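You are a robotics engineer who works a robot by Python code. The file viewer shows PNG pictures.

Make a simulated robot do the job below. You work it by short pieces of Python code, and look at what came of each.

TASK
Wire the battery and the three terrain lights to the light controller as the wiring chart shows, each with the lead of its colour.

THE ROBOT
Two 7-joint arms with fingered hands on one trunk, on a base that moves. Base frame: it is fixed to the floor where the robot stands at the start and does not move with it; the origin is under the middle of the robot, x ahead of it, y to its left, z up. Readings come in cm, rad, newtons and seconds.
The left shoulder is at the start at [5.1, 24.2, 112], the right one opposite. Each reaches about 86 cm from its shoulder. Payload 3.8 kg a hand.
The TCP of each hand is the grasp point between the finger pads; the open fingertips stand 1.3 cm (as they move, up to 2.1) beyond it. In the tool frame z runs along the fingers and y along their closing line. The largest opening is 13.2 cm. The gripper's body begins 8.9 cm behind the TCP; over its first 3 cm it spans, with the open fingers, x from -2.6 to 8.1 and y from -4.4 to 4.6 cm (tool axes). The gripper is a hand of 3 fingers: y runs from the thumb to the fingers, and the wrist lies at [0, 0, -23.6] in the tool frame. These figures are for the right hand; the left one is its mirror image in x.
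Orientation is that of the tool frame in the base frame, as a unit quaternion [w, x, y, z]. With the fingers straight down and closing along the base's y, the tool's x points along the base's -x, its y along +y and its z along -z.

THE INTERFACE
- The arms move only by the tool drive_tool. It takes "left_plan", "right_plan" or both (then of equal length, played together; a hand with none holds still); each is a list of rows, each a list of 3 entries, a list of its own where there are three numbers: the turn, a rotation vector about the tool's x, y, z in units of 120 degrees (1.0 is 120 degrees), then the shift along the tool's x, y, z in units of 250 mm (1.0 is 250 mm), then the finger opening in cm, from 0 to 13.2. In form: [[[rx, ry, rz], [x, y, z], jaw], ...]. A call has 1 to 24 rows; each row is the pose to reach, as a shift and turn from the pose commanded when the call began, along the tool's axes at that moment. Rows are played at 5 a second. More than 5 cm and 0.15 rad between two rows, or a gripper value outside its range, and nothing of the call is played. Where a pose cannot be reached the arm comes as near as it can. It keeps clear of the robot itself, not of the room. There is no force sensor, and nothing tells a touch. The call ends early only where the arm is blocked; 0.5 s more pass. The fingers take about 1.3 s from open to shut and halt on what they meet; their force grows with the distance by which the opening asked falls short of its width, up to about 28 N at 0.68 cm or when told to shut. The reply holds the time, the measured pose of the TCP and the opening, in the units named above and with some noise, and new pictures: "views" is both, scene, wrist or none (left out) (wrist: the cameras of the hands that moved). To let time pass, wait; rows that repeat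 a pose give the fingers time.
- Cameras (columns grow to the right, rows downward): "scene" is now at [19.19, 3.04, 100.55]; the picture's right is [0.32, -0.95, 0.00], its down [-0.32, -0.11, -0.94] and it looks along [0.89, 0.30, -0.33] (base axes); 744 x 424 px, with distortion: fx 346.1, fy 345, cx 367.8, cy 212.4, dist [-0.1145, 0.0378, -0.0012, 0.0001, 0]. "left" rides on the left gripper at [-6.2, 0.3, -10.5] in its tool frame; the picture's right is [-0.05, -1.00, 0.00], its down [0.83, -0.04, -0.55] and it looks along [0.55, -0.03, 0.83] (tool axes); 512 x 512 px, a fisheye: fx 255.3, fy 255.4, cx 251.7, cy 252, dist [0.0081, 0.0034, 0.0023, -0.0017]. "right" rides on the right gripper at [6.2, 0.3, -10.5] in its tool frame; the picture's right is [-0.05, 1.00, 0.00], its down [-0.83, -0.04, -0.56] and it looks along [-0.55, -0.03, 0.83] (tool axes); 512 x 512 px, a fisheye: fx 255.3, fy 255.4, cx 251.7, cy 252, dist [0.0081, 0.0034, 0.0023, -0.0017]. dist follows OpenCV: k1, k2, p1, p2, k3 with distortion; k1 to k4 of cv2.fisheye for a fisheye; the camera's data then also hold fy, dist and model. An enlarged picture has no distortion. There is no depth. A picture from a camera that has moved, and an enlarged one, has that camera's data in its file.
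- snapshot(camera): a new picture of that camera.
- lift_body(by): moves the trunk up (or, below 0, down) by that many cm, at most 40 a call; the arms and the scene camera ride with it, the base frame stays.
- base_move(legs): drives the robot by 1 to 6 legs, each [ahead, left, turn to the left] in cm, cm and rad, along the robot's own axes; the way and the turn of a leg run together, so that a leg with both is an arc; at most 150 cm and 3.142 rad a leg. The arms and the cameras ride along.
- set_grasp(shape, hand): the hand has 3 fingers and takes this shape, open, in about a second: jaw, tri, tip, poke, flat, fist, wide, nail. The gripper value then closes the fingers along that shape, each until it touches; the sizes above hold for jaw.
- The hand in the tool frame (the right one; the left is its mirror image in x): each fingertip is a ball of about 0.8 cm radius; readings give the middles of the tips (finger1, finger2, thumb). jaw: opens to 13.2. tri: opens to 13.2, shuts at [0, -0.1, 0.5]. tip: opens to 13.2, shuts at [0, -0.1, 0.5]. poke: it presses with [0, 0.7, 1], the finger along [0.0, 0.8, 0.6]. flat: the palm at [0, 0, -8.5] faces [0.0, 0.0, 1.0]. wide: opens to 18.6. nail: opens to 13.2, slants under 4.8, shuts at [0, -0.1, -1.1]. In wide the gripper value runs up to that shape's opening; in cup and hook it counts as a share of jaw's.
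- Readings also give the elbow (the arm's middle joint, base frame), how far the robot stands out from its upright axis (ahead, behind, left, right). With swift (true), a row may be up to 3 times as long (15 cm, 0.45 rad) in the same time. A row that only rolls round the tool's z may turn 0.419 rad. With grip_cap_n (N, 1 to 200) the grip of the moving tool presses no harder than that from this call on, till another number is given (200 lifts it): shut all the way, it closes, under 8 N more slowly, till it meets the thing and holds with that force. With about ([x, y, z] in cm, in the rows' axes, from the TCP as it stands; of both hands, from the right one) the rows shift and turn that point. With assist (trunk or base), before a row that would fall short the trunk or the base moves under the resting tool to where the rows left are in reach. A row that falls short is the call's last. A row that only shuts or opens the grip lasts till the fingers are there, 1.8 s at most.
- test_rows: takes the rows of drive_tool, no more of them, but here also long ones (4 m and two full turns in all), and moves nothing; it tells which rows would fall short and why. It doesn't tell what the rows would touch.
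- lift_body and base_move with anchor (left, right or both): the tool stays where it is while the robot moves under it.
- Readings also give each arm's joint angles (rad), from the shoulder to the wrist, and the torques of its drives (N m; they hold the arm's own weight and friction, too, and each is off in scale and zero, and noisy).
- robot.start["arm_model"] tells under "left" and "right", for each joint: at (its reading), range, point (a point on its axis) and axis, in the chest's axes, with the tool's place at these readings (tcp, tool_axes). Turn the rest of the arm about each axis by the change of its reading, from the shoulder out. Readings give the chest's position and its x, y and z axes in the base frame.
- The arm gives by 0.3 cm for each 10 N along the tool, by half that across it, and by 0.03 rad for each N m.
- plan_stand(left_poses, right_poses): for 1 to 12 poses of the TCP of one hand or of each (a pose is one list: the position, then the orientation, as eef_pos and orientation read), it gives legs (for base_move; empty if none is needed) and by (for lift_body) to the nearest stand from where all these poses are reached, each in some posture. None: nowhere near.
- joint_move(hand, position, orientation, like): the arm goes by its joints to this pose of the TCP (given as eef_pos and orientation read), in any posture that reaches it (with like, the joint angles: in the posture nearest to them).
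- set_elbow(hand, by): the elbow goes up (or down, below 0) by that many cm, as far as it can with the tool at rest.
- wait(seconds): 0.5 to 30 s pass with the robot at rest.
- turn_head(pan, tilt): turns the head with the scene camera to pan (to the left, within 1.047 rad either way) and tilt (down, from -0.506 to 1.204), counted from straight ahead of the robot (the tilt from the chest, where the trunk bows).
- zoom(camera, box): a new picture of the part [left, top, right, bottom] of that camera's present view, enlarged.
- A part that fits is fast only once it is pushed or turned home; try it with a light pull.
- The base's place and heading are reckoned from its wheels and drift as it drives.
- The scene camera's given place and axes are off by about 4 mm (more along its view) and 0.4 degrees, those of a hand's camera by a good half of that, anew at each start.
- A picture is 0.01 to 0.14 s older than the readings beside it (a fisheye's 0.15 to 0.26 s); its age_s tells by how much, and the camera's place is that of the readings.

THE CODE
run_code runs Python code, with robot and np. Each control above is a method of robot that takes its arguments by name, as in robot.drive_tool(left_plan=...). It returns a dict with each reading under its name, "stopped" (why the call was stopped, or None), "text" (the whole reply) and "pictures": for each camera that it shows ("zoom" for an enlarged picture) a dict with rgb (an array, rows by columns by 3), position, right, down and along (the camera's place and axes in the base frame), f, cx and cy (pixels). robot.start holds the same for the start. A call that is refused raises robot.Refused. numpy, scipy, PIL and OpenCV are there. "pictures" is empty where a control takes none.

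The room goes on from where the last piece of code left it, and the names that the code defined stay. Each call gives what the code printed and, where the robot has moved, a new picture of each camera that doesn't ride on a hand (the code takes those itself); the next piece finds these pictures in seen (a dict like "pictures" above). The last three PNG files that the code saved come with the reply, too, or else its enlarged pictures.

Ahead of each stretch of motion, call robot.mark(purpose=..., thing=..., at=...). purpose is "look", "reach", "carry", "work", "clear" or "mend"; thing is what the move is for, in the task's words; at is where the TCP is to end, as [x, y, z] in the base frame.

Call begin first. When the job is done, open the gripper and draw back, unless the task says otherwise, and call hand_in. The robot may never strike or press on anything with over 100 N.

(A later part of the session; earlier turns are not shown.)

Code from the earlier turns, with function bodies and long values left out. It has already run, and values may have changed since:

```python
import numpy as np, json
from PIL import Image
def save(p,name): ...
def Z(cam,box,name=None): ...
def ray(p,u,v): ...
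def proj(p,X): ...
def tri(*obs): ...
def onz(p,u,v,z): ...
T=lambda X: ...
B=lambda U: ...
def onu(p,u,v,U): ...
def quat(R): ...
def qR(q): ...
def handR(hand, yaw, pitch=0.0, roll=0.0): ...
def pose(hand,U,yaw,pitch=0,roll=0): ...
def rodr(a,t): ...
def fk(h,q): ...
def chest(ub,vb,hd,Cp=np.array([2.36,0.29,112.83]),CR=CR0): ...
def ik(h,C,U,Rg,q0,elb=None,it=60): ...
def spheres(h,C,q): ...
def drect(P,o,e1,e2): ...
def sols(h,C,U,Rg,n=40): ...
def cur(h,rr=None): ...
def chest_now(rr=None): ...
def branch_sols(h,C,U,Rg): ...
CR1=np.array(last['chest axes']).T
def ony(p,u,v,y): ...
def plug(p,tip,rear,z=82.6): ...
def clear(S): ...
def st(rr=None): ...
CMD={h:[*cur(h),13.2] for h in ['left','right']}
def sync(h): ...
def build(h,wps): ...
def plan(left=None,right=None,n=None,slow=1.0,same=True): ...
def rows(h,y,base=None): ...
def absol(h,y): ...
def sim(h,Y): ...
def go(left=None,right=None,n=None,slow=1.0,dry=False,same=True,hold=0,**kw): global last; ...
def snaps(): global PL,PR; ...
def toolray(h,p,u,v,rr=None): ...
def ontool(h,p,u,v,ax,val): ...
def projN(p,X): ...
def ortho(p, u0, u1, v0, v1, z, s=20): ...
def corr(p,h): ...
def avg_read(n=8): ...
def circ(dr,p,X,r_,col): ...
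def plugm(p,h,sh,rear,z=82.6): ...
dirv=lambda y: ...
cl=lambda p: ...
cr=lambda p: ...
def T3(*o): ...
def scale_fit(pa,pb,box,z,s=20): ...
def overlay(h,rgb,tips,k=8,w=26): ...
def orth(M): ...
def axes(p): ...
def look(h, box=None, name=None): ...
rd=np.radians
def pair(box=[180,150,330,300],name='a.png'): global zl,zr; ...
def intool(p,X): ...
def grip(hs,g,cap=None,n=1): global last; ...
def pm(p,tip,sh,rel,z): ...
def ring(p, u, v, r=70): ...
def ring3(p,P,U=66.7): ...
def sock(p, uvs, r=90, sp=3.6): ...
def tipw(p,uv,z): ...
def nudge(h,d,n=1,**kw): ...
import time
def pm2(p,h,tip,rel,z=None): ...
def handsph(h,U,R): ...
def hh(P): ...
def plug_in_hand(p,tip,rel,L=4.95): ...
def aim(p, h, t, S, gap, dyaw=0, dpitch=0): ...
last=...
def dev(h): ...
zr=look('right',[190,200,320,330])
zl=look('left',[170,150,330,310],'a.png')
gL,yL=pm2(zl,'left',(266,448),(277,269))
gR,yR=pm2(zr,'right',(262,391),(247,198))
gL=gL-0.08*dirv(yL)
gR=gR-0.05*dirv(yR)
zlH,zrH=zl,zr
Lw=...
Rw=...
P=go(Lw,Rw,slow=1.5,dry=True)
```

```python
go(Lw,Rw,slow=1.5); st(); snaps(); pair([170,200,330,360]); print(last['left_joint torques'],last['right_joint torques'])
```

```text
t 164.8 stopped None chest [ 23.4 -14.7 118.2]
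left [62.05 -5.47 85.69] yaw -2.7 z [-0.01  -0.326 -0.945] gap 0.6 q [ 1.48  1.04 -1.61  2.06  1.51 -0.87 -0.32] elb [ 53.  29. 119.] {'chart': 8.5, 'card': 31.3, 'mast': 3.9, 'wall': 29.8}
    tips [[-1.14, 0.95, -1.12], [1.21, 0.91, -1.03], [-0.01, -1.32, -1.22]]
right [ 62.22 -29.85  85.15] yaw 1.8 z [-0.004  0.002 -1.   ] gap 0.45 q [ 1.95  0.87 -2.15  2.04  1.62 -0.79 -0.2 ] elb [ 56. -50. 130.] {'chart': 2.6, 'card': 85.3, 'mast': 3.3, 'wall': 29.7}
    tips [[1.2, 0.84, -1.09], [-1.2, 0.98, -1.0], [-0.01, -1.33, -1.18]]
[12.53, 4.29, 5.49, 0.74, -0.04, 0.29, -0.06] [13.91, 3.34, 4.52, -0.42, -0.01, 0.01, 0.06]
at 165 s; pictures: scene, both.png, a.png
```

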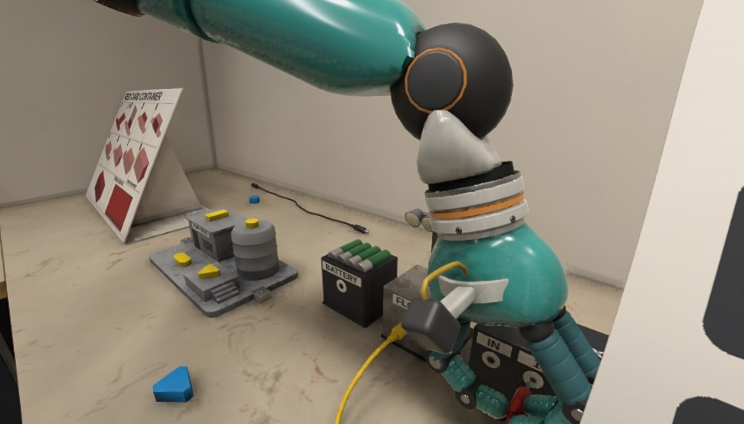

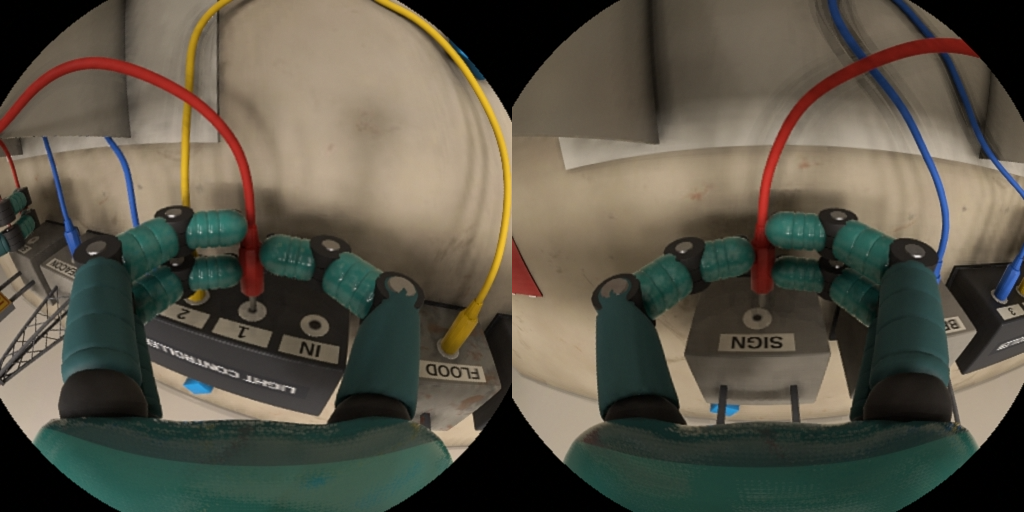

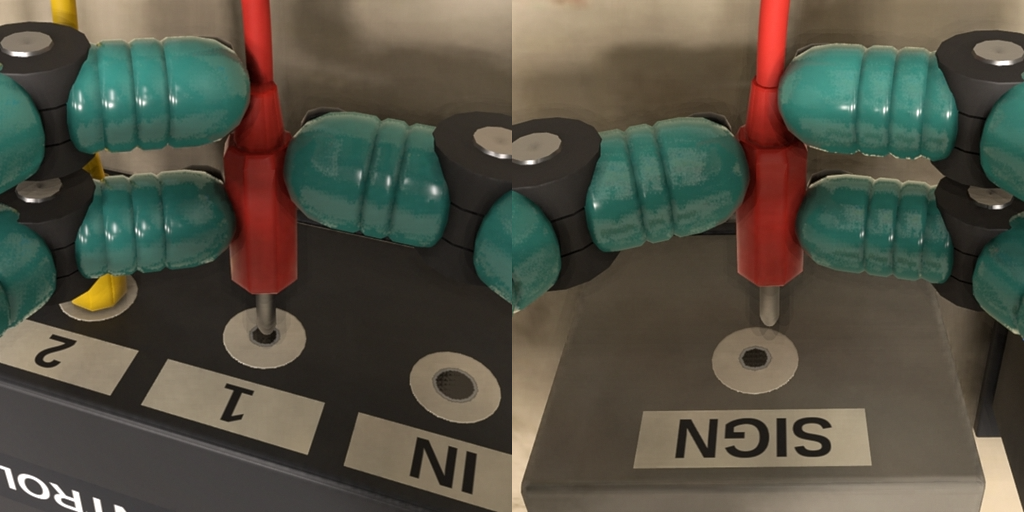

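```python
print('on table');plug_in_hand(zlH,(241,505),(251,265));plug_in_hand(zrH,(272,504),(256,263))
print('now');plug_in_hand(zl,(266,335),(261,85));plug_in_hand(zr,(257,327),(255,84))
SL=sock(zl,[(264,338),(455,387)],r=60); SR=sock(zr,[(243,360)],r=60); print(SL,intool(zl,SL),SR,intool(zr,SR))
for z in (-0.95,-1.05,-1.15): print(z,tipw(zl,(266,335),z),tipw(zr,(257,327),z))
```

```text
on table
left tip [ 3.95  0.04 -0.97] relief [-1.    0.08 -0.97] yaw 90.9 pitch -0.1
right tip [-3.78 -0.07 -1.05] relief [ 1.17 -0.08 -1.05] yaw -89.0 pitch 0.0
now
left tip [ 3.55 -0.39 -1.31] relief [-1.39 -0.04 -1.31] yaw 1.0 pitch -1.0
right tip [-3.61 -0.33 -1.01] relief [ 1.34 -0.08 -1.01] yaw -1.0 pitch -0.2
k 0.961 0.961
[(np.float64(0.833), 82, 0.005), (np.float64(0.832), 79, 0.005)]
[(np.float64(0.828), 85, 0.005)]
[66.271 -5.172 85.747] [ 4.45 -0.41 -0.48] [ 66.328 -30.295  86.405] [-4.31 -0.63 -1.12]
-0.95 (array([ 3.925, -0.413, -0.95 ]), array([65.75 , -4.988, 86.185])) (array([-3.671, -0.334, -0.95 ]), array([ 65.683, -30.017,  86.236]))
-1.05 (array([ 3.819, -0.406, -1.05 ]), array([65.644, -4.956, 86.281])) (array([-3.566, -0.328, -1.05 ]), array([ 65.579, -30.015,  86.336]))
-1.15 (array([ 3.712, -0.4  , -1.15 ]), array([65.539, -4.924, 86.377])) (array([-3.462, -0.322, -1.15 ]), array([ 65.475, -30.012,  86.437]))
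at 165 s; pictures: none, as the robot has not moved
```

```python
tL=tipw(zl,(266,335),-1.08)[0]; tR=tipw(zr,(257,327),-1.05)[0]
robot.mark(purpose='work',thing='red lead into socket 1 and the sign',at=list(B([64,-5.6,84.9])))
go([aim(zl,'left',tL,SL,0.25,-1,-1)],[aim(zr,'right',tR,SR,0.25,1,0)],n=3)
pair([215,265,290,340]); dev('left');dev('right')
```

```text
left move [ 0.38 -0.16 -0.5 ]
right move [ 0.5  -0.34  0.07]
left pos dev [0.02 0.1  0.13] rot dev deg (u,v,z) [-0.02  0.1  -0.06] hand pitch -1.1 yaw -4.1 wrist [-0.03, 0.36, -0.03] gap 0.6
right pos dev [ 0.07 -0.17 -0.19] rot dev deg (u,v,z) [ 0.13  0.34 -0.16] hand pitch -0.3 yaw 2.8 wrist [0.02, -0.07, 0.04] gap 0.45
at 166 s; pictures: scene, a.png
```

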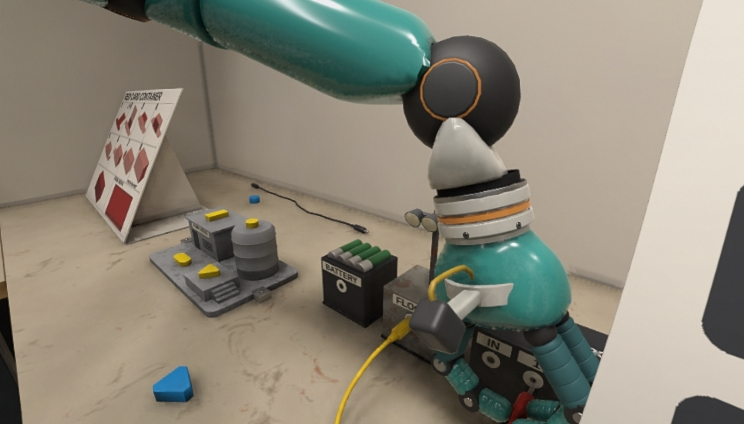

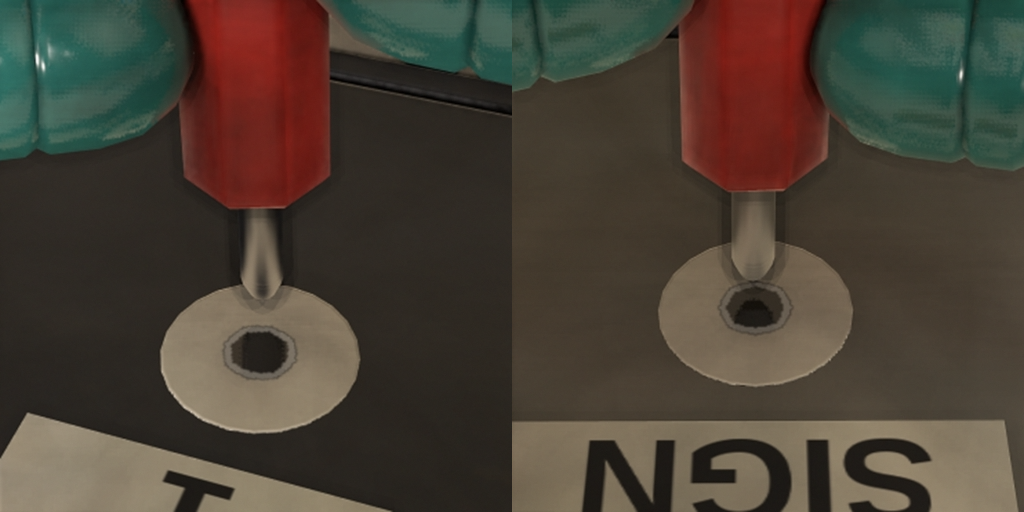

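```python
SL=sock(zl,[(260,358)],r=130); SR=sock(zr,[(243,313)],r=130)
tL=tipw(zl,(263,300),-1.08)[0]; tR=tipw(zr,(241,281),-1.05)[0]; print(tL,intool(zl,SL),tR,intool(zr,SR))
a=aim(zl,'left',tL,SL,0.0); b=aim(zr,'right',tR,SR,0.0)
go([a],[b],n=2); pair([215,265,290,340]); dev('left');dev('right')
```

```text
[(np.float64(0.834), 80, 0.004)]
[(np.float64(0.824), 77, 0.003)]
[ 3.785 -0.425 -1.08 ] [ 4.02 -0.41 -1.44] [-3.553 -0.323 -1.05 ] [-3.88 -0.32 -1.05]
left move [0.25 0.08 0.34]
right move [ 0.33  0.02 -0.  ]
left pos dev [ 0.11 -0.01  0.05] rot dev deg (u,v,z) [-0.04 -0.01 -0.04] hand pitch -1.0 yaw -4.0 wrist [0.02, 0.23, -0.12] gap 0.6
right pos dev [ 0.17  0.1  -0.03] rot dev deg (u,v,z) [ 0.13  0.34 -0.16] hand pitch -0.3 yaw 2.8 wrist [-0.1, -0.06, 0.05] gap 0.45
at 166 s; pictures: scene, a.png
```

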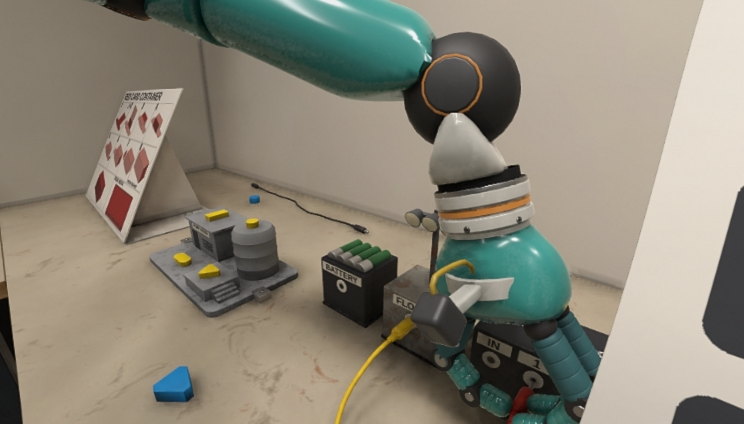

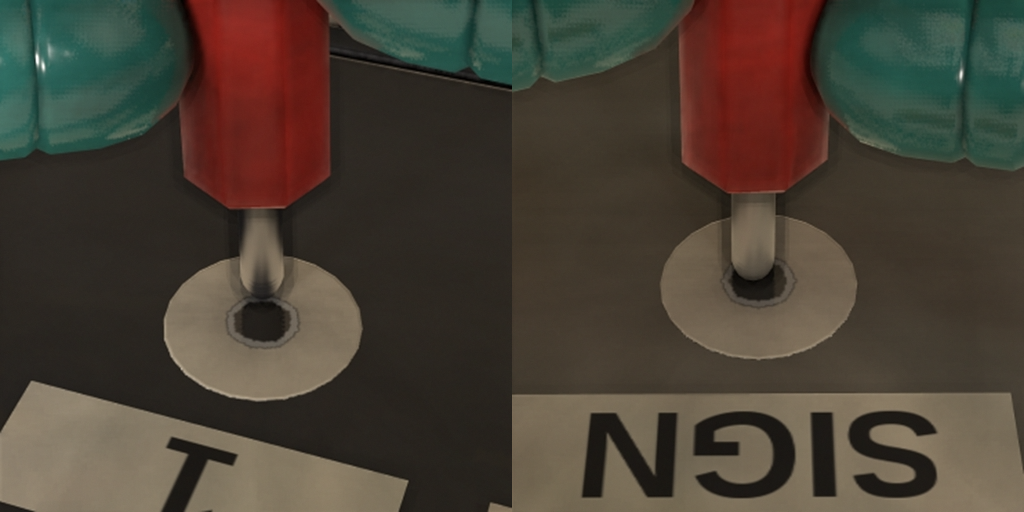

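```python
SL=sock(zl,[(262,327)],r=130); tL=tipw(zl,(262,298),-1.08)[0]; print(tL,intool(zl,SL))
a=aim(zl,'left',tL,SL,0.0)
go([a],[(CMD['right'][0]+[0.5,0.03,0],)],n=3); pair([215,265,290,340]); dev('left');dev('right')
```

```text
[(np.float64(0.828), 76, 0.004)]
[ 3.762 -0.416 -1.08 ] [ 3.86 -0.42 -1.26]
left move [0.11 0.06 0.16]
left pos dev [0.04 0.1  0.15] rot dev deg (u,v,z) [-0.03  0.01  0.07] hand pitch -1.0 yaw -3.9 wrist [0.07, 0.26, -0.05] gap 0.6
right pos dev [-0.05 -0.09 -0.08] rot dev deg (u,v,z) [ 0.13  0.34 -0.16] hand pitch -0.3 yaw 2.8 wrist [-0.48, -0.06, 0.05] gap 0.45
at 167 s; pictures: scene, a.png
```

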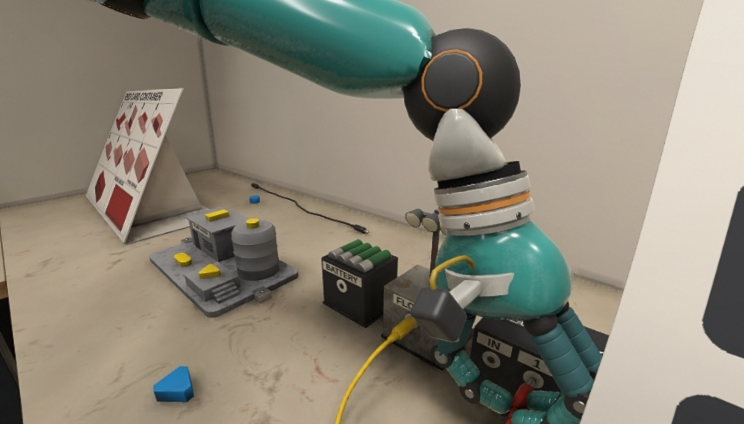

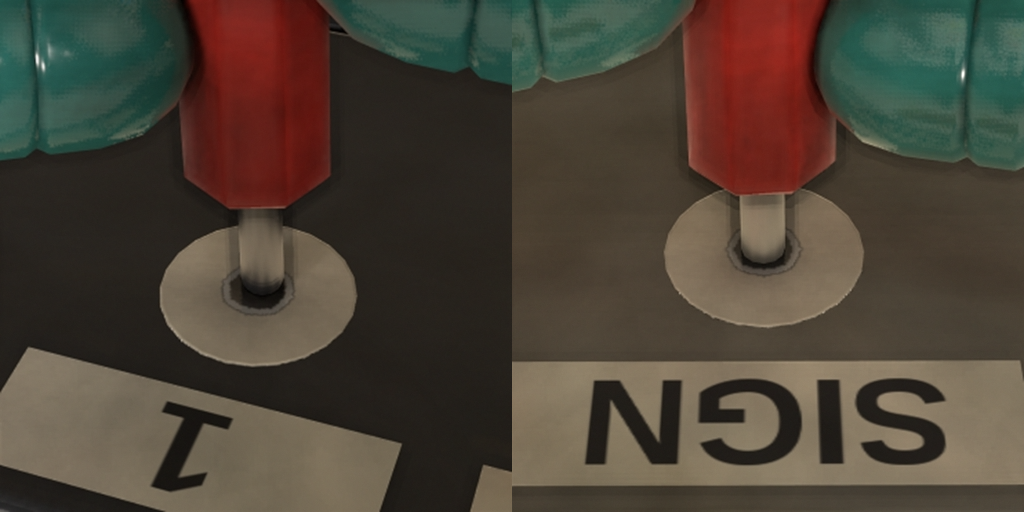

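```python
go([(CMD['left'][0]+[0.55,-0.03,0],)],n=2); dev('left')
go(right=[(CMD['right'][0]+[1.3,0,0],)],n=5,grip_cap_n=16); dev('right')
pair([190,200,320,330])
```

```text
left pos dev [-0.06  0.02 -0.04] rot dev deg (u,v,z) [-0.02  0.12  0.05] hand pitch -1.1 yaw -3.9 wrist [-0.56, 0.44, -0.15] gap 0.57
right pos dev [-0.32 -0.07 -0.01] rot dev deg (u,v,z) [-0.09  0.46 -0.16] hand pitch -0.5 yaw 2.8 wrist [-1.24, 0.27, -0.03] gap 0.34
at 169 s; pictures: scene, a.png
```

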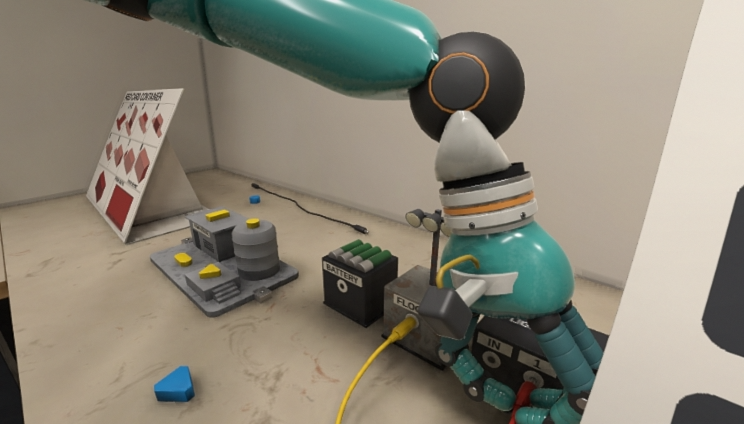

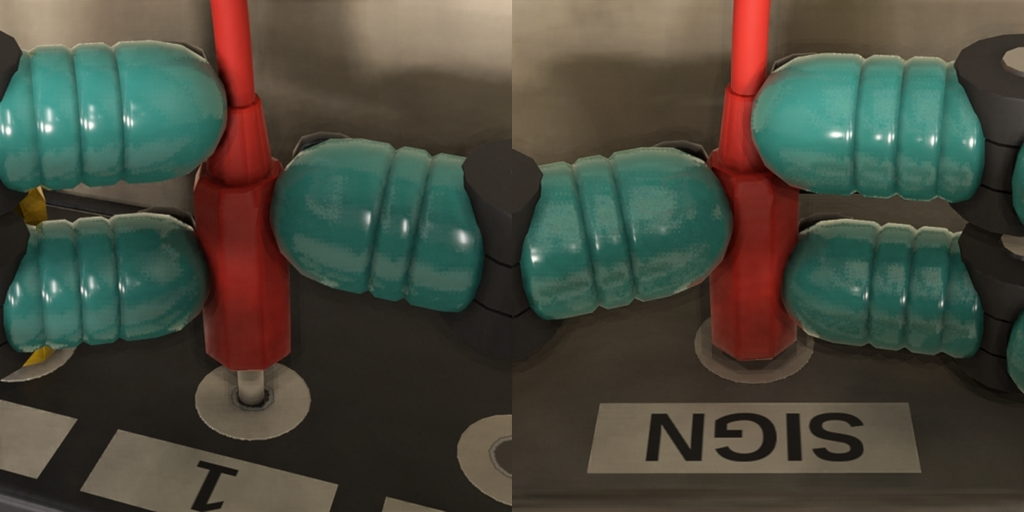

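```python
go([(CMD['left'][0]+[1.65,0,0],)],[(CMD['right'][0]+[0.55,0,0],)],n=6,grip_cap_n=16); dev('left'); dev('right')
pair([190,200,320,330])
```

```text
left pos dev [-0.72  0.16 -0.01] rot dev deg (u,v,z) [-0.02  0.1  -0.06] hand pitch -1.1 yaw -4.1 wrist [-2.14, 1.59, -0.15] gap 0.37
right pos dev [-0.84 -0.19 -0.  ] rot dev deg (u,v,z) [-0.2   0.58 -0.16] hand pitch -0.6 yaw 2.8 wrist [-2.17, 0.84, -0.04] gap 0.34
at 171 s; pictures: scene, a.png
```

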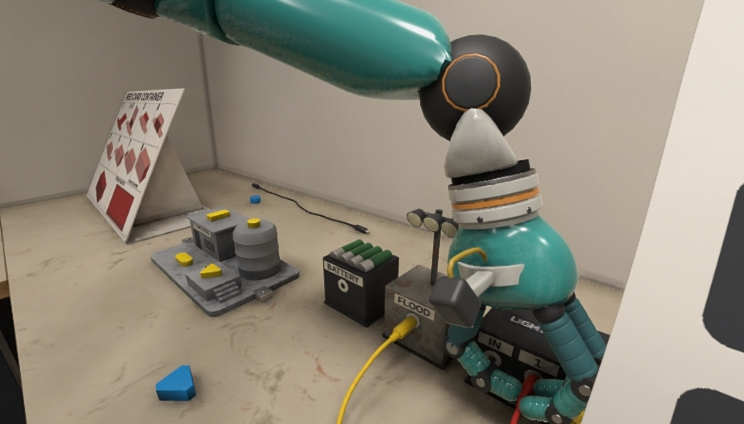

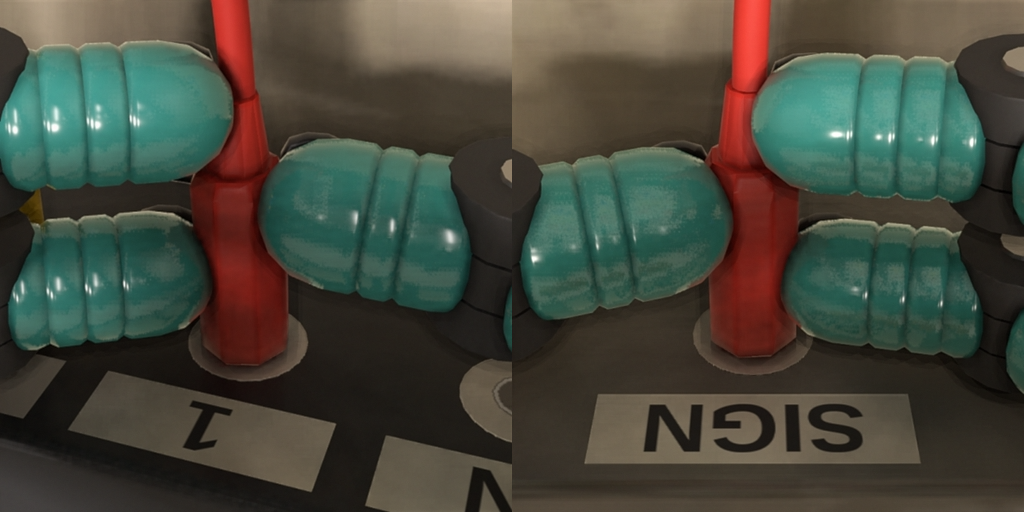

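```python
go([(CMD['left'][0]+[-1.1,0,0],)],[(CMD['right'][0]+[-1.1,0,0],)],n=4); dev('left'); dev('right')
pair([190,200,320,330])
```

```text
left pos dev [0.36 0.13 0.  ] rot dev deg (u,v,z) [-0.06 -0.23 -0.  ] hand pitch -0.8 yaw -4.0 wrist [0.56, 0.32, -0.17] gap 0.35
right pos dev [ 0.25 -0.06 -0.12] rot dev deg (u,v,z) [ 0.13  0.22 -0.16] hand pitch -0.2 yaw 2.8 wrist [0.12, 0.35, -0.04] gap 0.34
at 172 s; pictures: scene, a.png
```

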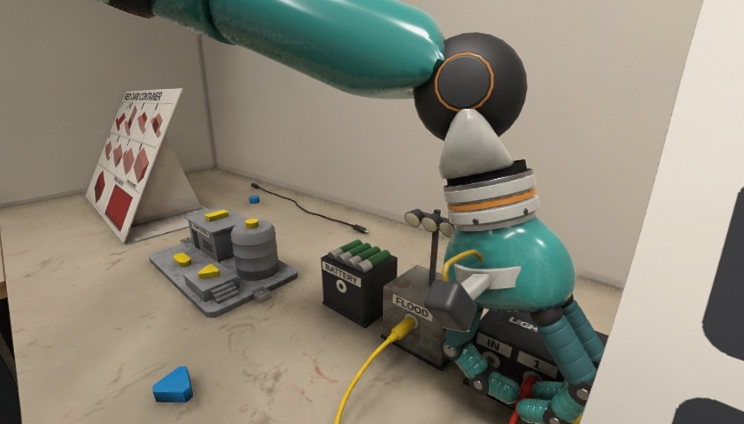

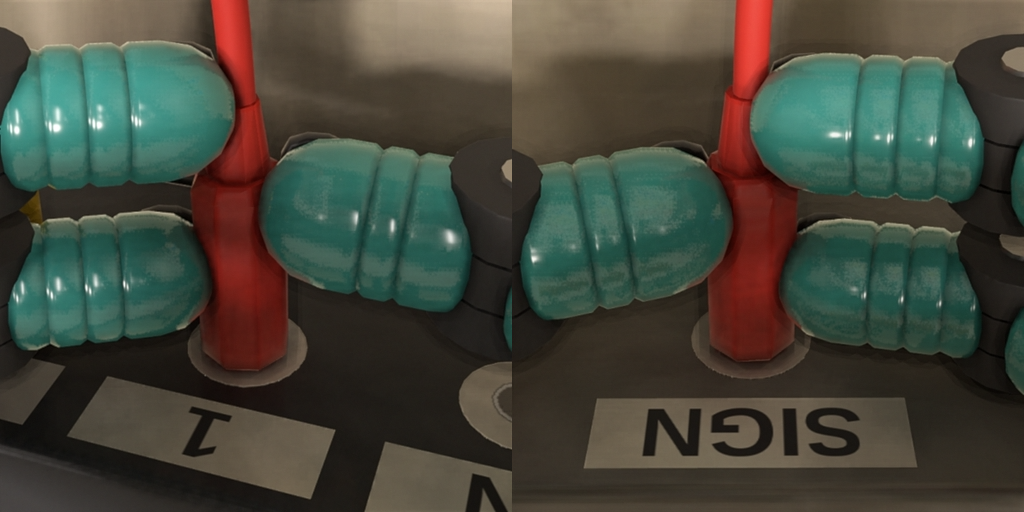

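```python
go([(CMD['left'][0]+[-0.18,0,0],)],[(CMD['right'][0]+[-0.35,0,0],)],n=1); dev('left'); dev('right')
pair([190,200,320,330])
```

```text
left pos dev [ 0.52  0.11 -0.01] rot dev deg (u,v,z) [-0.05 -0.1   0.09] hand pitch -0.9 yaw -3.9 wrist [0.61, 0.27, -0.07] gap 0.35
right pos dev [ 0.44 -0.03  0.01] rot dev deg (u,v,z) [ 0.24  0.1  -0.05] hand pitch -0.1 yaw 2.9 wrist [0.92, -0.04, 0.03] gap 0.33
at 173 s; pictures: scene, a.png
```

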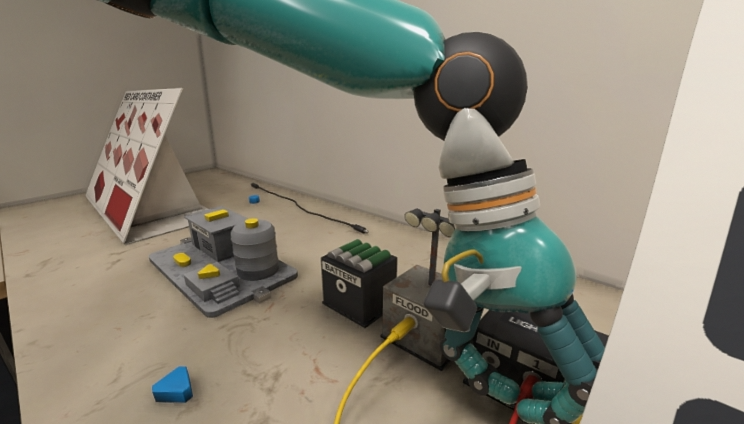

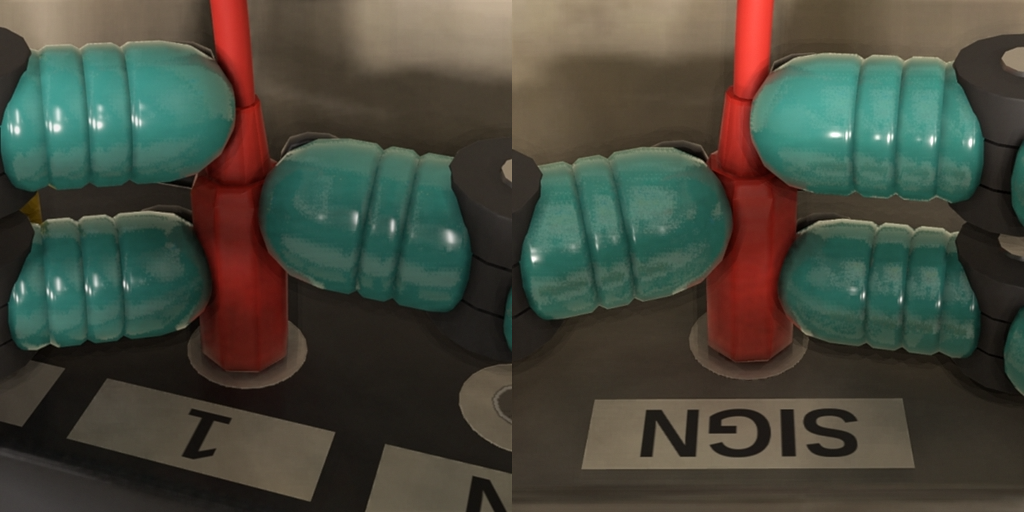

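```python
PS=seen['scene']
zk=Z('scene',[320,205,390,245],'a.png')
q_now=np.array(last['left_joint angles'])
def scan(h,C,U,R,q7):
    out=[]
    for q2 in np.linspace(-2.3,-0.6,7):
        q,e=ik(h,C,U,R,[1.5,0.9,q2,1.0,1.7,-1.2,q7],it=150)
        if e<1e-3: S,pts=spheres(h,C,q); out.append((q.round(2).tolist(),pts[3].round(0).tolist(),clear(S)['card']))
    return out
Cp2=np.array([23.3-24.79,0.35,118.15])
for stn in [(24.8,-15,-0.25),(24.8,-15,-0.4),(24.3,-12.8,-0.3)]:
    C=chest(*stn,Cp=Cp2,CR=CR1)
    for yaw in (-96,-86):
        for ro in (0,4):
            o=scan('left',C,[86.9,33.6,81.6],handR('left',rd(yaw),0,rd(ro)),-2.8); print(stn,yaw,ro,len(o),o[:1],o[-1:])
```

```text
(24.8, -15, -0.25) -96 0 0 [] []
(24.8, -15, -0.25) -96 4 0 [] []
(24.8, -15, -0.25) -86 0 0 [] []
(24.8, -15, -0.25) -86 4 0 [] []
(24.8, -15, -0.4) -96 0 0 [] []
(24.8, -15, -0.4) -96 4 0 [] []
(24.8, -15, -0.4) -86 0 0 [] []
(24.8, -15, -0.4) -86 4 0 [] []
(24.3, -12.8, -0.3) -96 0 0 [] []
(24.3, -12.8, -0.3) -96 4 0 [] []
(24.3, -12.8, -0.3) -86 0 0 [] []
(24.3, -12.8, -0.3) -86 4 0 [] []
at 173 s; pictures: a.png
```

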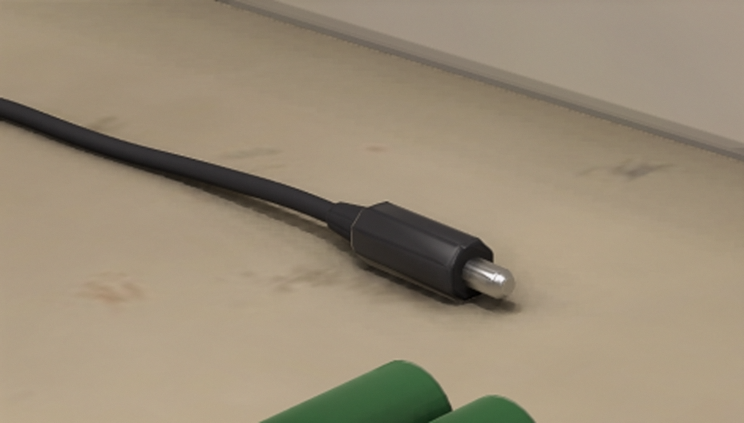

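```python
print('black A',T(onz(zk,517,287,82.65)),T(onz(zk,330,213,82.65)))
for stn in [(24.8,-15,-0.25),(24.8,-15,-0.4),(24.8,-15,-0.55),(24.3,-12.8,-0.3),(22,-8,-0.45)]:
    C=chest(*stn,Cp=Cp2,CR=CR1)
    for yaw,q7 in ((84,0),(-60,-2.5)):
        for ro in (0,4):
            o=scan('left',C,[86.9,33.6,81.6],handR('left',rd(yaw),0,rd(ro)*(1 if yaw<0 else -1)),q7); print(stn,yaw,ro,len(o),o[:1],o[-1:])
```

```text
black A [87.18 30.03 82.65] [87.5  34.88 82.65]
(24.8, -15, -0.25) 84 0 7 [([1.3, 1.16, -1.91, 0.59, 2.31, -1.13, -0.32], [60.0, 25.0, 116.0], 25.7)] [([0.97, 1.11, -0.8, 0.58, 1.43, -1.38, -0.24], [58.0, 27.0, 111.0], 25.2)]
(24.8, -15, -0.25) 84 4 7 [([1.32, 1.26, -1.92, 0.77, 2.28, -1.0, -0.27], [59.0, 27.0, 118.0], 24.5)] [([0.88, 1.19, -0.77, 0.76, 1.46, -1.31, -0.16], [56.0, 29.0, 111.0], 23.8)]
(24.8, -15, -0.25) -60 0 7 [([1.3, 1.17, -1.91, 0.59, 2.3, -1.13, -2.83], [60.0, 25.0, 116.0], 25.7)] [([0.97, 1.11, -0.8, 0.58, 1.43, -1.38, -2.75], [58.0, 27.0, 111.0], 25.2)]
(24.8, -15, -0.25) -60 4 7 [([1.35, 1.25, -1.95, 0.79, 2.23, -0.99, -2.72], [59.0, 27.0, 118.0], 25.3)] [([0.88, 1.19, -0.78, 0.79, 1.42, -1.32, -2.63], [56.0, 29.0, 111.0], 24.4)]
(24.8, -15, -0.4) 84 0 7 [([1.26, 1.44, -1.99, 0.86, 2.36, -1.0, -0.29], [62.0, 27.0, 120.0], 25.3)] [([0.64, 1.36, -0.7, 0.85, 1.6, -1.31, -0.13], [58.0, 30.0, 113.0], 23.8)]
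(24.8, -15, -0.4) 84 4 7 [([1.28, 1.5, -2.0, 0.97, 2.35, -0.88, -0.26], [60.0, 28.0, 121.0], 24.4)] [([0.52, 1.4, -0.58, 0.96, 1.58, -1.24, -0.09], [56.0, 31.0, 113.0], 22.8)]
(24.8, -15, -0.4) -60 0 7 [([1.26, 1.44, -1.99, 0.86, 2.36, -0.99, -2.8], [62.0, 27.0, 120.0], 25.3)] [([0.64, 1.37, -0.7, 0.85, 1.6, -1.31, -2.65], [58.0, 30.0, 113.0], 23.8)]
(24.8, -15, -0.4) -60 4 7 [([1.31, 1.5, -2.03, 1.0, 2.28, -0.87, -2.71], [61.0, 28.0, 121.0], 25.2)] [([0.55, 1.41, -0.66, 0.99, 1.57, -1.23, -2.56], [57.0, 31.0, 113.0], 23.4)]
(24.8, -15, -0.55) 84 0 7 [([1.27, 1.63, -2.2, 1.0, 2.56, -0.87, -0.37], [64.0, 26.0, 122.0], 26.0)] [([0.33, 1.61, -0.78, 0.99, 1.95, -1.11, -0.14], [60.0, 30.0, 118.0], 23.9)]
(24.8, -15, -0.55) 84 4 7 [([1.32, 1.68, -2.25, 1.09, 2.56, -0.76, -0.38], [63.0, 26.0, 124.0], 25.2)] [([0.3, 1.68, -0.86, 1.09, 2.06, -0.96, -0.14], [59.0, 30.0, 119.0], 23.5)]
(24.8, -15, -0.55) -60 0 7 [([1.27, 1.63, -2.21, 1.0, 2.56, -0.87, -2.89], [64.0, 26.0, 122.0], 26.0)] [([0.33, 1.61, -0.77, 0.99, 1.95, -1.11, -2.66], [60.0, 30.0, 118.0], 23.9)]
(24.8, -15, -0.55) -60 4 7 [([1.35, 1.68, -2.27, 1.12, 2.46, -0.75, -2.8], [63.0, 26.0, 124.0], 26.0)] [([0.3, 1.67, -0.83, 1.12, 1.97, -0.97, -2.59], [59.0, 30.0, 119.0], 24.0)]
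(24.3, -12.8, -0.3) 84 0 7 [([1.33, 1.26, -1.94, 0.76, 2.28, -1.06, -0.23], [60.0, 28.0, 118.0], 24.8)] [([0.87, 1.2, -0.78, 0.75, 1.47, -1.37, -0.12], [58.0, 30.0, 111.0], 23.6)]
(24.3, -12.8, -0.3) 84 4 7 [([1.34, 1.34, -1.95, 0.9, 2.26, -0.94, -0.18], [59.0, 30.0, 119.0], 23.8)] [([0.8, 1.26, -0.77, 0.89, 1.51, -1.28, -0.06], [56.0, 32.0, 112.0], 22.4)]
(24.3, -12.8, -0.3) -60 0 7 [([1.33, 1.26, -1.94, 0.76, 2.28, -1.06, -2.74], [60.0, 28.0, 118.0], 24.8)] [([0.87, 1.2, -0.78, 0.75, 1.47, -1.37, -2.64], [58.0, 30.0, 111.0], 23.6)]
(24.3, -12.8, -0.3) -60 4 7 [([1.37, 1.33, -1.98, 0.92, 2.2, -0.94, -2.64], [60.0, 29.0, 120.0], 24.5)] [([0.81, 1.26, -0.78, 0.91, 1.46, -1.29, -2.53], [56.0, 32.0, 112.0], 23.0)]
(22, -8, -0.45) 84 0 7 [([1.33, 1.43, -2.0, 0.96, 2.29, -0.97, -0.11], [61.0, 31.0, 121.0], 23.3)] [([0.69, 1.37, -0.77, 0.95, 1.6, -1.3, 0.03], [58.0, 35.0, 113.0], 21.0)]
(22, -8, -0.45) 84 4 7 [([1.34, 1.49, -2.01, 1.07, 2.25, -0.86, -0.07], [60.0, 33.0, 122.0], 22.6)] [([0.6, 1.42, -0.73, 1.06, 1.6, -1.21, 0.08], [57.0, 36.0, 114.0], 20.1)]
(22, -8, -0.45) -60 0 7 [([1.33, 1.43, -2.0, 0.96, 2.29, -0.97, -2.62], [61.0, 31.0, 121.0], 23.3)] [([0.69, 1.37, -0.77, 0.95, 1.6, -1.3, -2.48], [58.0, 35.0, 113.0], 21.0)]
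(22, -8, -0.45) -60 4 7 [([1.37, 1.48, -2.04, 1.08, 2.19, -0.86, -2.52], [61.0, 32.0, 122.0], 23.3)] [([0.63, 1.42, -0.77, 1.07, 1.57, -1.22, -2.39], [57.0, 36.0, 114.0], 20.6)]
at 173 s; pictures: none, as the robot has not moved
```

```python
robot.mark(purpose='clear',thing='red lead',at=list(B([58,-40,116])))
UL,RL=CMD['left'][:2]; UR,RR=CMD['right'][:2]
go([(UL+[0.35,0,0],None,1.9)],[(UR+[0.35,0,0],None,2.2)],n=2); print(last['left_finger_gap'],last['right_finger_gap'])
Lw=[(UL+[0.2,0,0]-3.3*RL[:,2],None,2.4),([62.3,1,96],handR('left',rd(-8),0,rd(-10))),([64,14,101],handR('left',rd(-30))),([76,29,97],handR('left',rd(-58)),2.8)]
Rw=[(UR+[0.4,0,3.4],None,2.6),([65,-30.3,97],handR('right',rd(-5))),([65.3,-32,108],handR('right',rd(-15))),([58,-40,116],handR('right',rd(-20)),4)]
P=go(Lw,Rw,dry=True,slow=1.1)
for U_,R_,g in P['left']:
    S=handsph('left',U_,R_); print(round(float((drect(S[:,:3],[68.3,3.4,95],[0,0,2],[0,5.8,0])-S[:,3]).min()),1),end=' ')
```

```text
1.73 1.91
rows 13
sim left err 0.0001 {'chart': 9.3, 'card': 23.6, 'mast': 2.2, 'wall': 16.0} q [ 1.58  1.36 -1.55  1.33  1.82 -1.39 -2.31] elb [ 47.  34. 125.]
sim right err 0.0 {'chart': 2.3, 'card': 85.6, 'mast': 2.6, 'wall': 26.7} q [ 2.57  1.49 -2.    2.09  2.21 -1.52 -0.3 ] elb [ 38. -62. 139.]
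every row is in reach
left fingertips at the last pose, as now bent (base frame): [[68.3, 40.6, 98.2], [69.9, 38.8, 98.2], [72.0, 42.2, 98.3]]
right fingertips at the last pose, as now bent (base frame): [[63.0, -28.2, 117.0], [65.4, -28.7, 117.0], [63.5, -32.4, 117.0]]
2.0 2.8 3.5 4.5 5.6 7.9 9.4 9.3 9.7 10.6 12.0 13.8 15.6
at 173 s; pictures: scene
```

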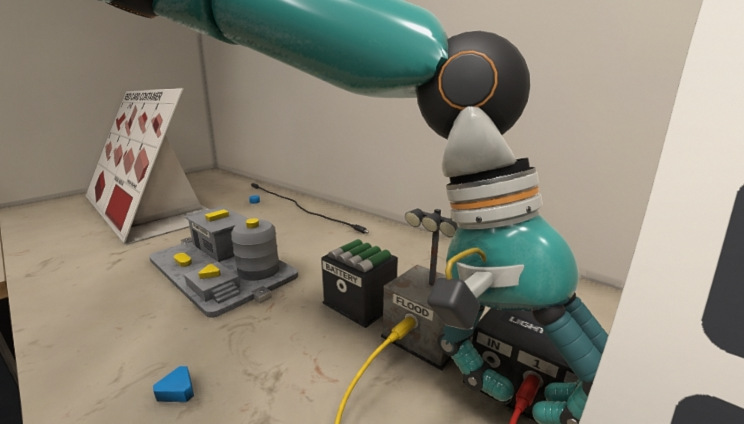

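```python
go(Lw,Rw,slow=1.1); st()
snaps(); Image.open('both.png').save('b.png')
robot.mark(purpose='reach',thing='black lead',at=list(B([87.3,33.6,81.6])))
last=robot.base_move(legs=[[-2.3,2.4,-0.42]],anchor='left'); print(last['stopped'],last['robot x, y, heading'],T([*last['robot x, y, heading'][:2],0]))
last=robot.turn_head(pan=1.0,tilt=0.38); st(); dev('left')
```

```text
t 176.5 stopped None chest [ 23.3 -14.8 118.2]
left [76.25 29.1  97.18] yaw -58.0 z [-0.002  0.001 -1.   ] gap 2.62 q [ 1.58  1.35 -1.54  1.32  1.82 -1.4  -2.31] elb [ 47.  34. 125.] {'chart': 27.8, 'card': 23.8, 'mast': 19.6, 'wall': 15.7}
    tips [[-1.22, 2.24, -1.15], [1.22, 2.13, -1.04], [-0.04, -2.27, -1.16]]
right [ 58.17 -40.09 115.65] yaw -19.6 z [ 0.  0. -1.] gap 3.78 q [ 2.53  1.5  -1.97  2.09  2.19 -1.52 -0.3 ] elb [ 38. -62. 139.] {'chart': 13.1, 'card': 97.9, 'mast': 29.4, 'wall': 33.7}
    tips [[1.21, 2.77, -1.02], [-1.28, 2.78, -1.0], [-0.07, -2.83, -1.21]]
None [24.6, -7.9, -0.274] [ 23.02 -11.74   0.  ]
t 181.7 stopped None chest [ 21.8 -11.1 118.3]
left [76.78 28.38 97.01] yaw -58.9 z [-0.002 -0.003 -1.   ] gap 2.63 q [ 1.37  1.98 -1.56  1.68  1.89 -1.26 -2.22] elb [ 49.  36. 129.] {'chart': 22.0, 'card': 24.2, 'mast': 19.5, 'wall': 15.2}
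    tips [[-1.22, 2.24, -1.15], [1.22, 2.13, -1.04], [-0.04, -2.27, -1.16]]
right [ 42.9  -48.86 115.6 ] yaw -44.2 z [-0.002  0.001 -1.   ] gap 3.8 q [ 2.53  1.5  -1.97  2.09  2.19 -1.52 -0.3 ] elb [ 16. -61. 139.] {'chart': 17.2, 'card': 102.5, 'mast': 39.2, 'wall': 49.1}
    tips [[1.21, 2.77, -1.02], [-1.28, 2.78, -1.0], [-0.07, -2.83, -1.21]]
left pos dev [ 0.78 -0.62  0.01] rot dev deg (u,v,z) [-0.19  0.13 -0.87] hand pitch 0.1 yaw -58.9 wrist [-0.14, 0.05, -0.07] gap 2.63
at 182 s; pictures: scene, both.png, b.png
```

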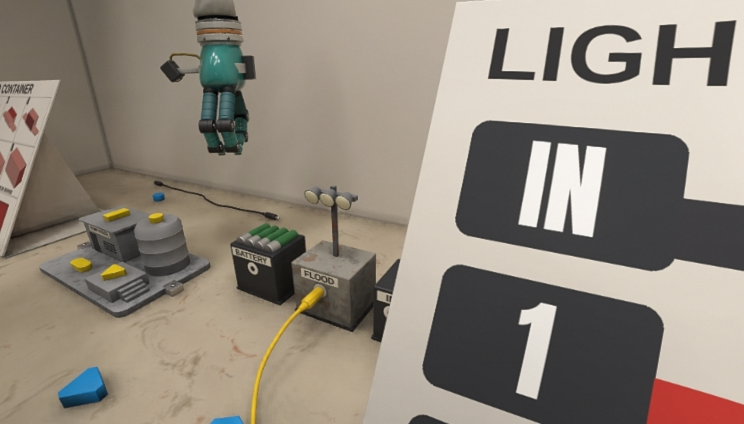

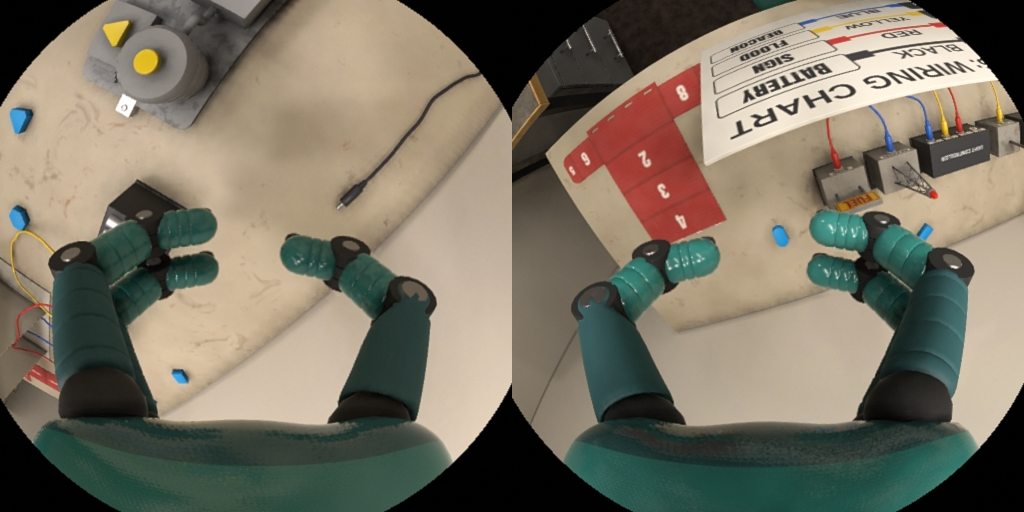

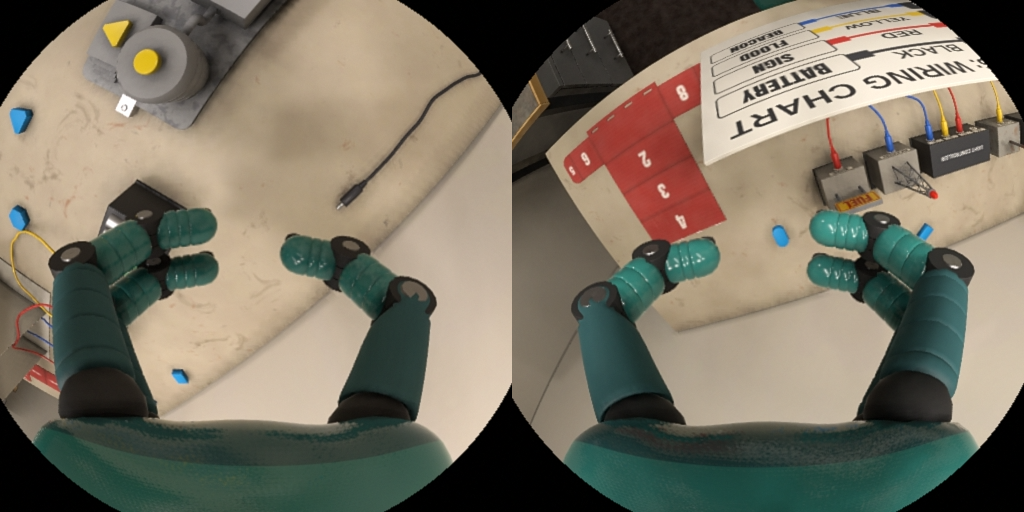

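```python
sync('left'); sync('right'); CMD['left'][1]=handR('left',rd(-58.9))
PS=seen['scene']
zl=look('left',[300,140,400,240],'a.png')
print('battery',onu(PS,252,268,66.5),'hex',T(onz(PS,228,424,83.5)),'tri',T(onz(PS,84,383,83.5)))
C=chest_now()
for yaw in (-70,-75,-80,-85):
    o=scan('left',C,[87.3,33.6,81.6],handR('left',rd(yaw),0,rd(2)),-2.8); print(yaw,[(a[0][2],a[0][6],a[1][2]) for a in o])
```

```text
battery [66.5  15.84 86.72] hex [51.91  5.09 83.5 ] tri [48.36 19.24 83.5 ]
-70 [(-1.99, -2.89, 120.0), (-1.86, -2.86, 120.0), (-1.72, -2.83, 119.0), (-1.54, -2.8, 118.0), (-1.31, -2.78, 117.0), (-1.06, -2.75, 116.0), (-0.71, -2.74, 113.0)]
-75 [(-1.96, -2.97, 120.0), (-1.86, -2.95, 120.0), (-1.72, -2.92, 119.0), (-1.53, -2.89, 118.0), (-1.3, -2.86, 117.0), (-1.05, -2.84, 115.0), (-0.71, -2.83, 113.0)]
-80 [(-1.44, -2.97, 118.0), (-1.44, -2.97, 118.0), (-1.44, -2.97, 118.0), (-1.44, -2.97, 118.0), (-1.3, -2.96, 117.0), (-1.04, -2.93, 115.0), (-0.71, -2.92, 113.0)]
-85 []
at 182 s; pictures: a.png
```

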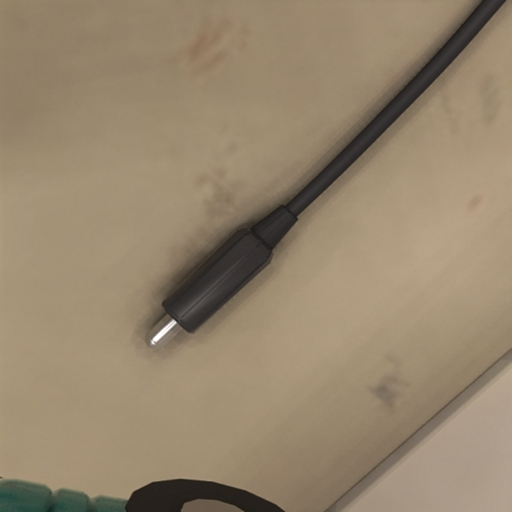

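```python
gA,yA=pm2(zl,'left',(150,346),(292,211),82.65)
cA=gA+0.0
Lw=[([gA[0]-0.8,gA[1]-0.3,90],handR('left',rd(-73),0,rd(2)),2.8),([gA[0],gA[1],84.8],handR('left',rd(-77),0,rd(2)),2.8)]
P=go(Lw,dry=True); go(Lw); st(); dev('left'); zl=look('left',[170,150,330,310],'a.png')
```

```text
left relief [86.93 34.6  82.65] yaw -94.5 len 4.49 grasp [86.73 33.31 82.65]
rows 5
sim left err 0.0002 {'chart': 22.0, 'card': 23.2, 'mast': 21.2, 'wall': 5.7} q [ 1.15  1.56 -1.64  1.02  2.07 -1.05 -2.89] elb [ 59.  31. 121.]
every row is in reach
left fingertips at the last pose, as now bent (base frame): [[77.7, 47.0, 86.0], [78.7, 44.8, 85.9], [82.3, 47.6, 86.2]]
t 183.2 stopped None chest [ 21.8 -11.1 118.4]
left [86.86 33.25 84.85] yaw -76.8 z [ 0.037  0.001 -0.999] gap 2.63 q [ 1.11  1.56 -1.58  1.01  2.05 -1.07 -2.89] elb [ 59.  31. 121.] {'chart': 22.1, 'card': 23.5, 'mast': 24.5, 'wall': 5.6}
    tips [[-1.22, 2.24, -1.15], [1.22, 2.13, -1.04], [-0.04, -2.27, -1.16]]
right [ 42.9  -48.85 115.63] yaw -44.2 z [-0.001 -0.002 -1.   ] gap 3.8 q [ 2.53  1.5  -1.97  2.09  2.19 -1.52 -0.3 ] elb [ 16. -61. 139.] {'chart': 17.2, 'card': 102.5, 'mast': 39.2, 'wall': 49.1}
    tips [[1.21, 2.77, -1.02], [-1.28, 2.78, -1.0], [-0.07, -2.83, -1.21]]
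left pos dev [ 0.13 -0.07  0.05] rot dev deg (u,v,z) [-0.38 -0.16  0.2 ] hand pitch 0.4 yaw -76.8 wrist [-0.18, 0.11, -0.14] gap 2.63
at 183 s; pictures: scene, a.png
```

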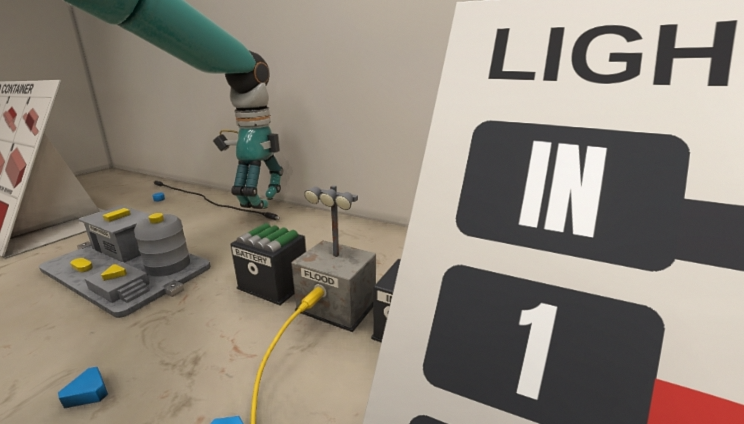

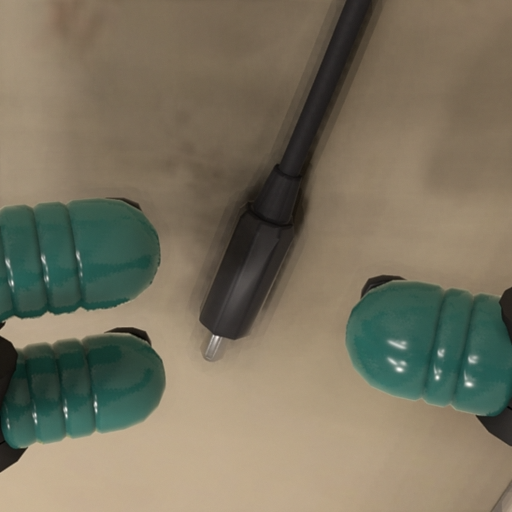

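```python
gA,yA=pm2(zl,'left',(210,362),(291,172),82.65)
g=gA+0.08*dirv(yA)
go([([g[0]-0.1,g[1],81.62],None,2.7)],n=4); dev('left'); print(last['left_joint torques']); zl=look('left',[170,150,330,310],'a.png')
```

```text
left relief [87.11 34.61 82.65] yaw -94.8 len 4.47 grasp [86.9  33.32 82.65]
left pos dev [-0.08 -0.07  0.23] rot dev deg (u,v,z) [-0.39 -0.16  0.29] hand pitch 0.4 yaw -76.7 wrist [-0.18, 0.11, -0.1] gap 2.65
[9.81, 11.78, 3.89, -2.2, -0.18, 0.11, -0.1]
at 184 s; pictures: scene, a.png
```

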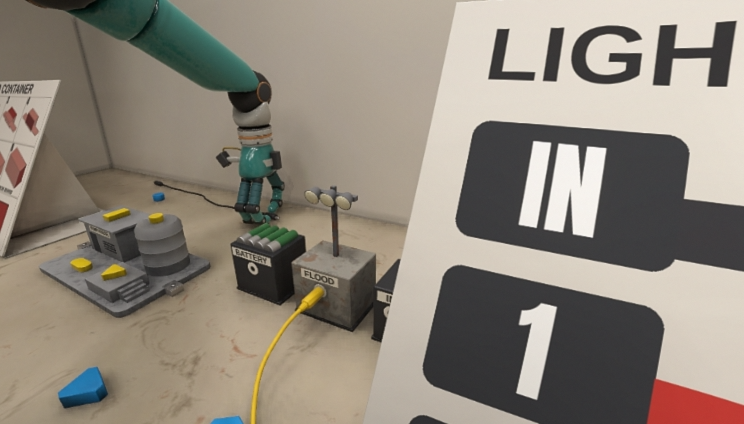

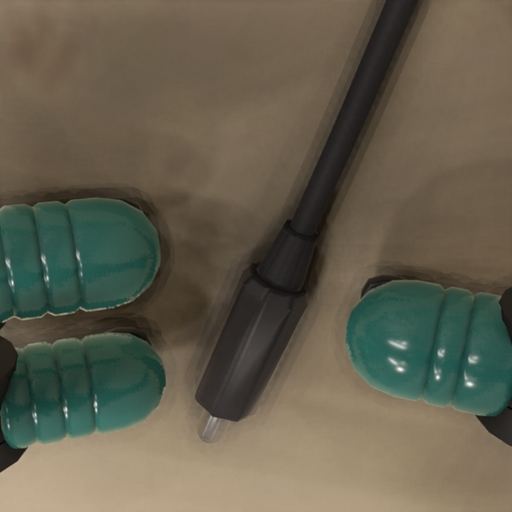

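```python
print(tipw(zl,(205,442),-0.95)[0],tipw(zl,(304,229),-0.95)[0])
go([(CMD['left'][0]-0.28*dirv(rd(-77))+[0,0,-0.1],)],n=1)
grip(['left'],0,5); dev('left'); time.sleep(0.3); zl0=look('left',[170,150,330,310],'b.png')
robot.mark(purpose='carry',thing='black lead',at=list(B([62,16.2,85.2])))
if last['left_finger_gap']>0.3: go([(CMD['left'][0]+[0,0,3.6],)],n=5)
dev('left'); zl=look('left',[170,150,330,310],'a.png')
```

```text
[ 2.478  0.712 -0.95 ] [-1.602 -0.639 -0.95 ]
left pos dev [-0.15 -0.13  0.07] rot dev deg (u,v,z) [-0.3  -0.24  0.2 ] hand pitch 0.3 yaw -76.8 wrist [-0.23, 0.22, -0.07] gap 0.79
left pos dev [-0.11 -0.09  0.27] rot dev deg (u,v,z) [-0.3  -0.24  0.2 ] hand pitch 0.3 yaw -76.8 wrist [-0.12, -0.04, -0.15] gap 0.67
at 188 s; pictures: scene, b.png, a.png
```

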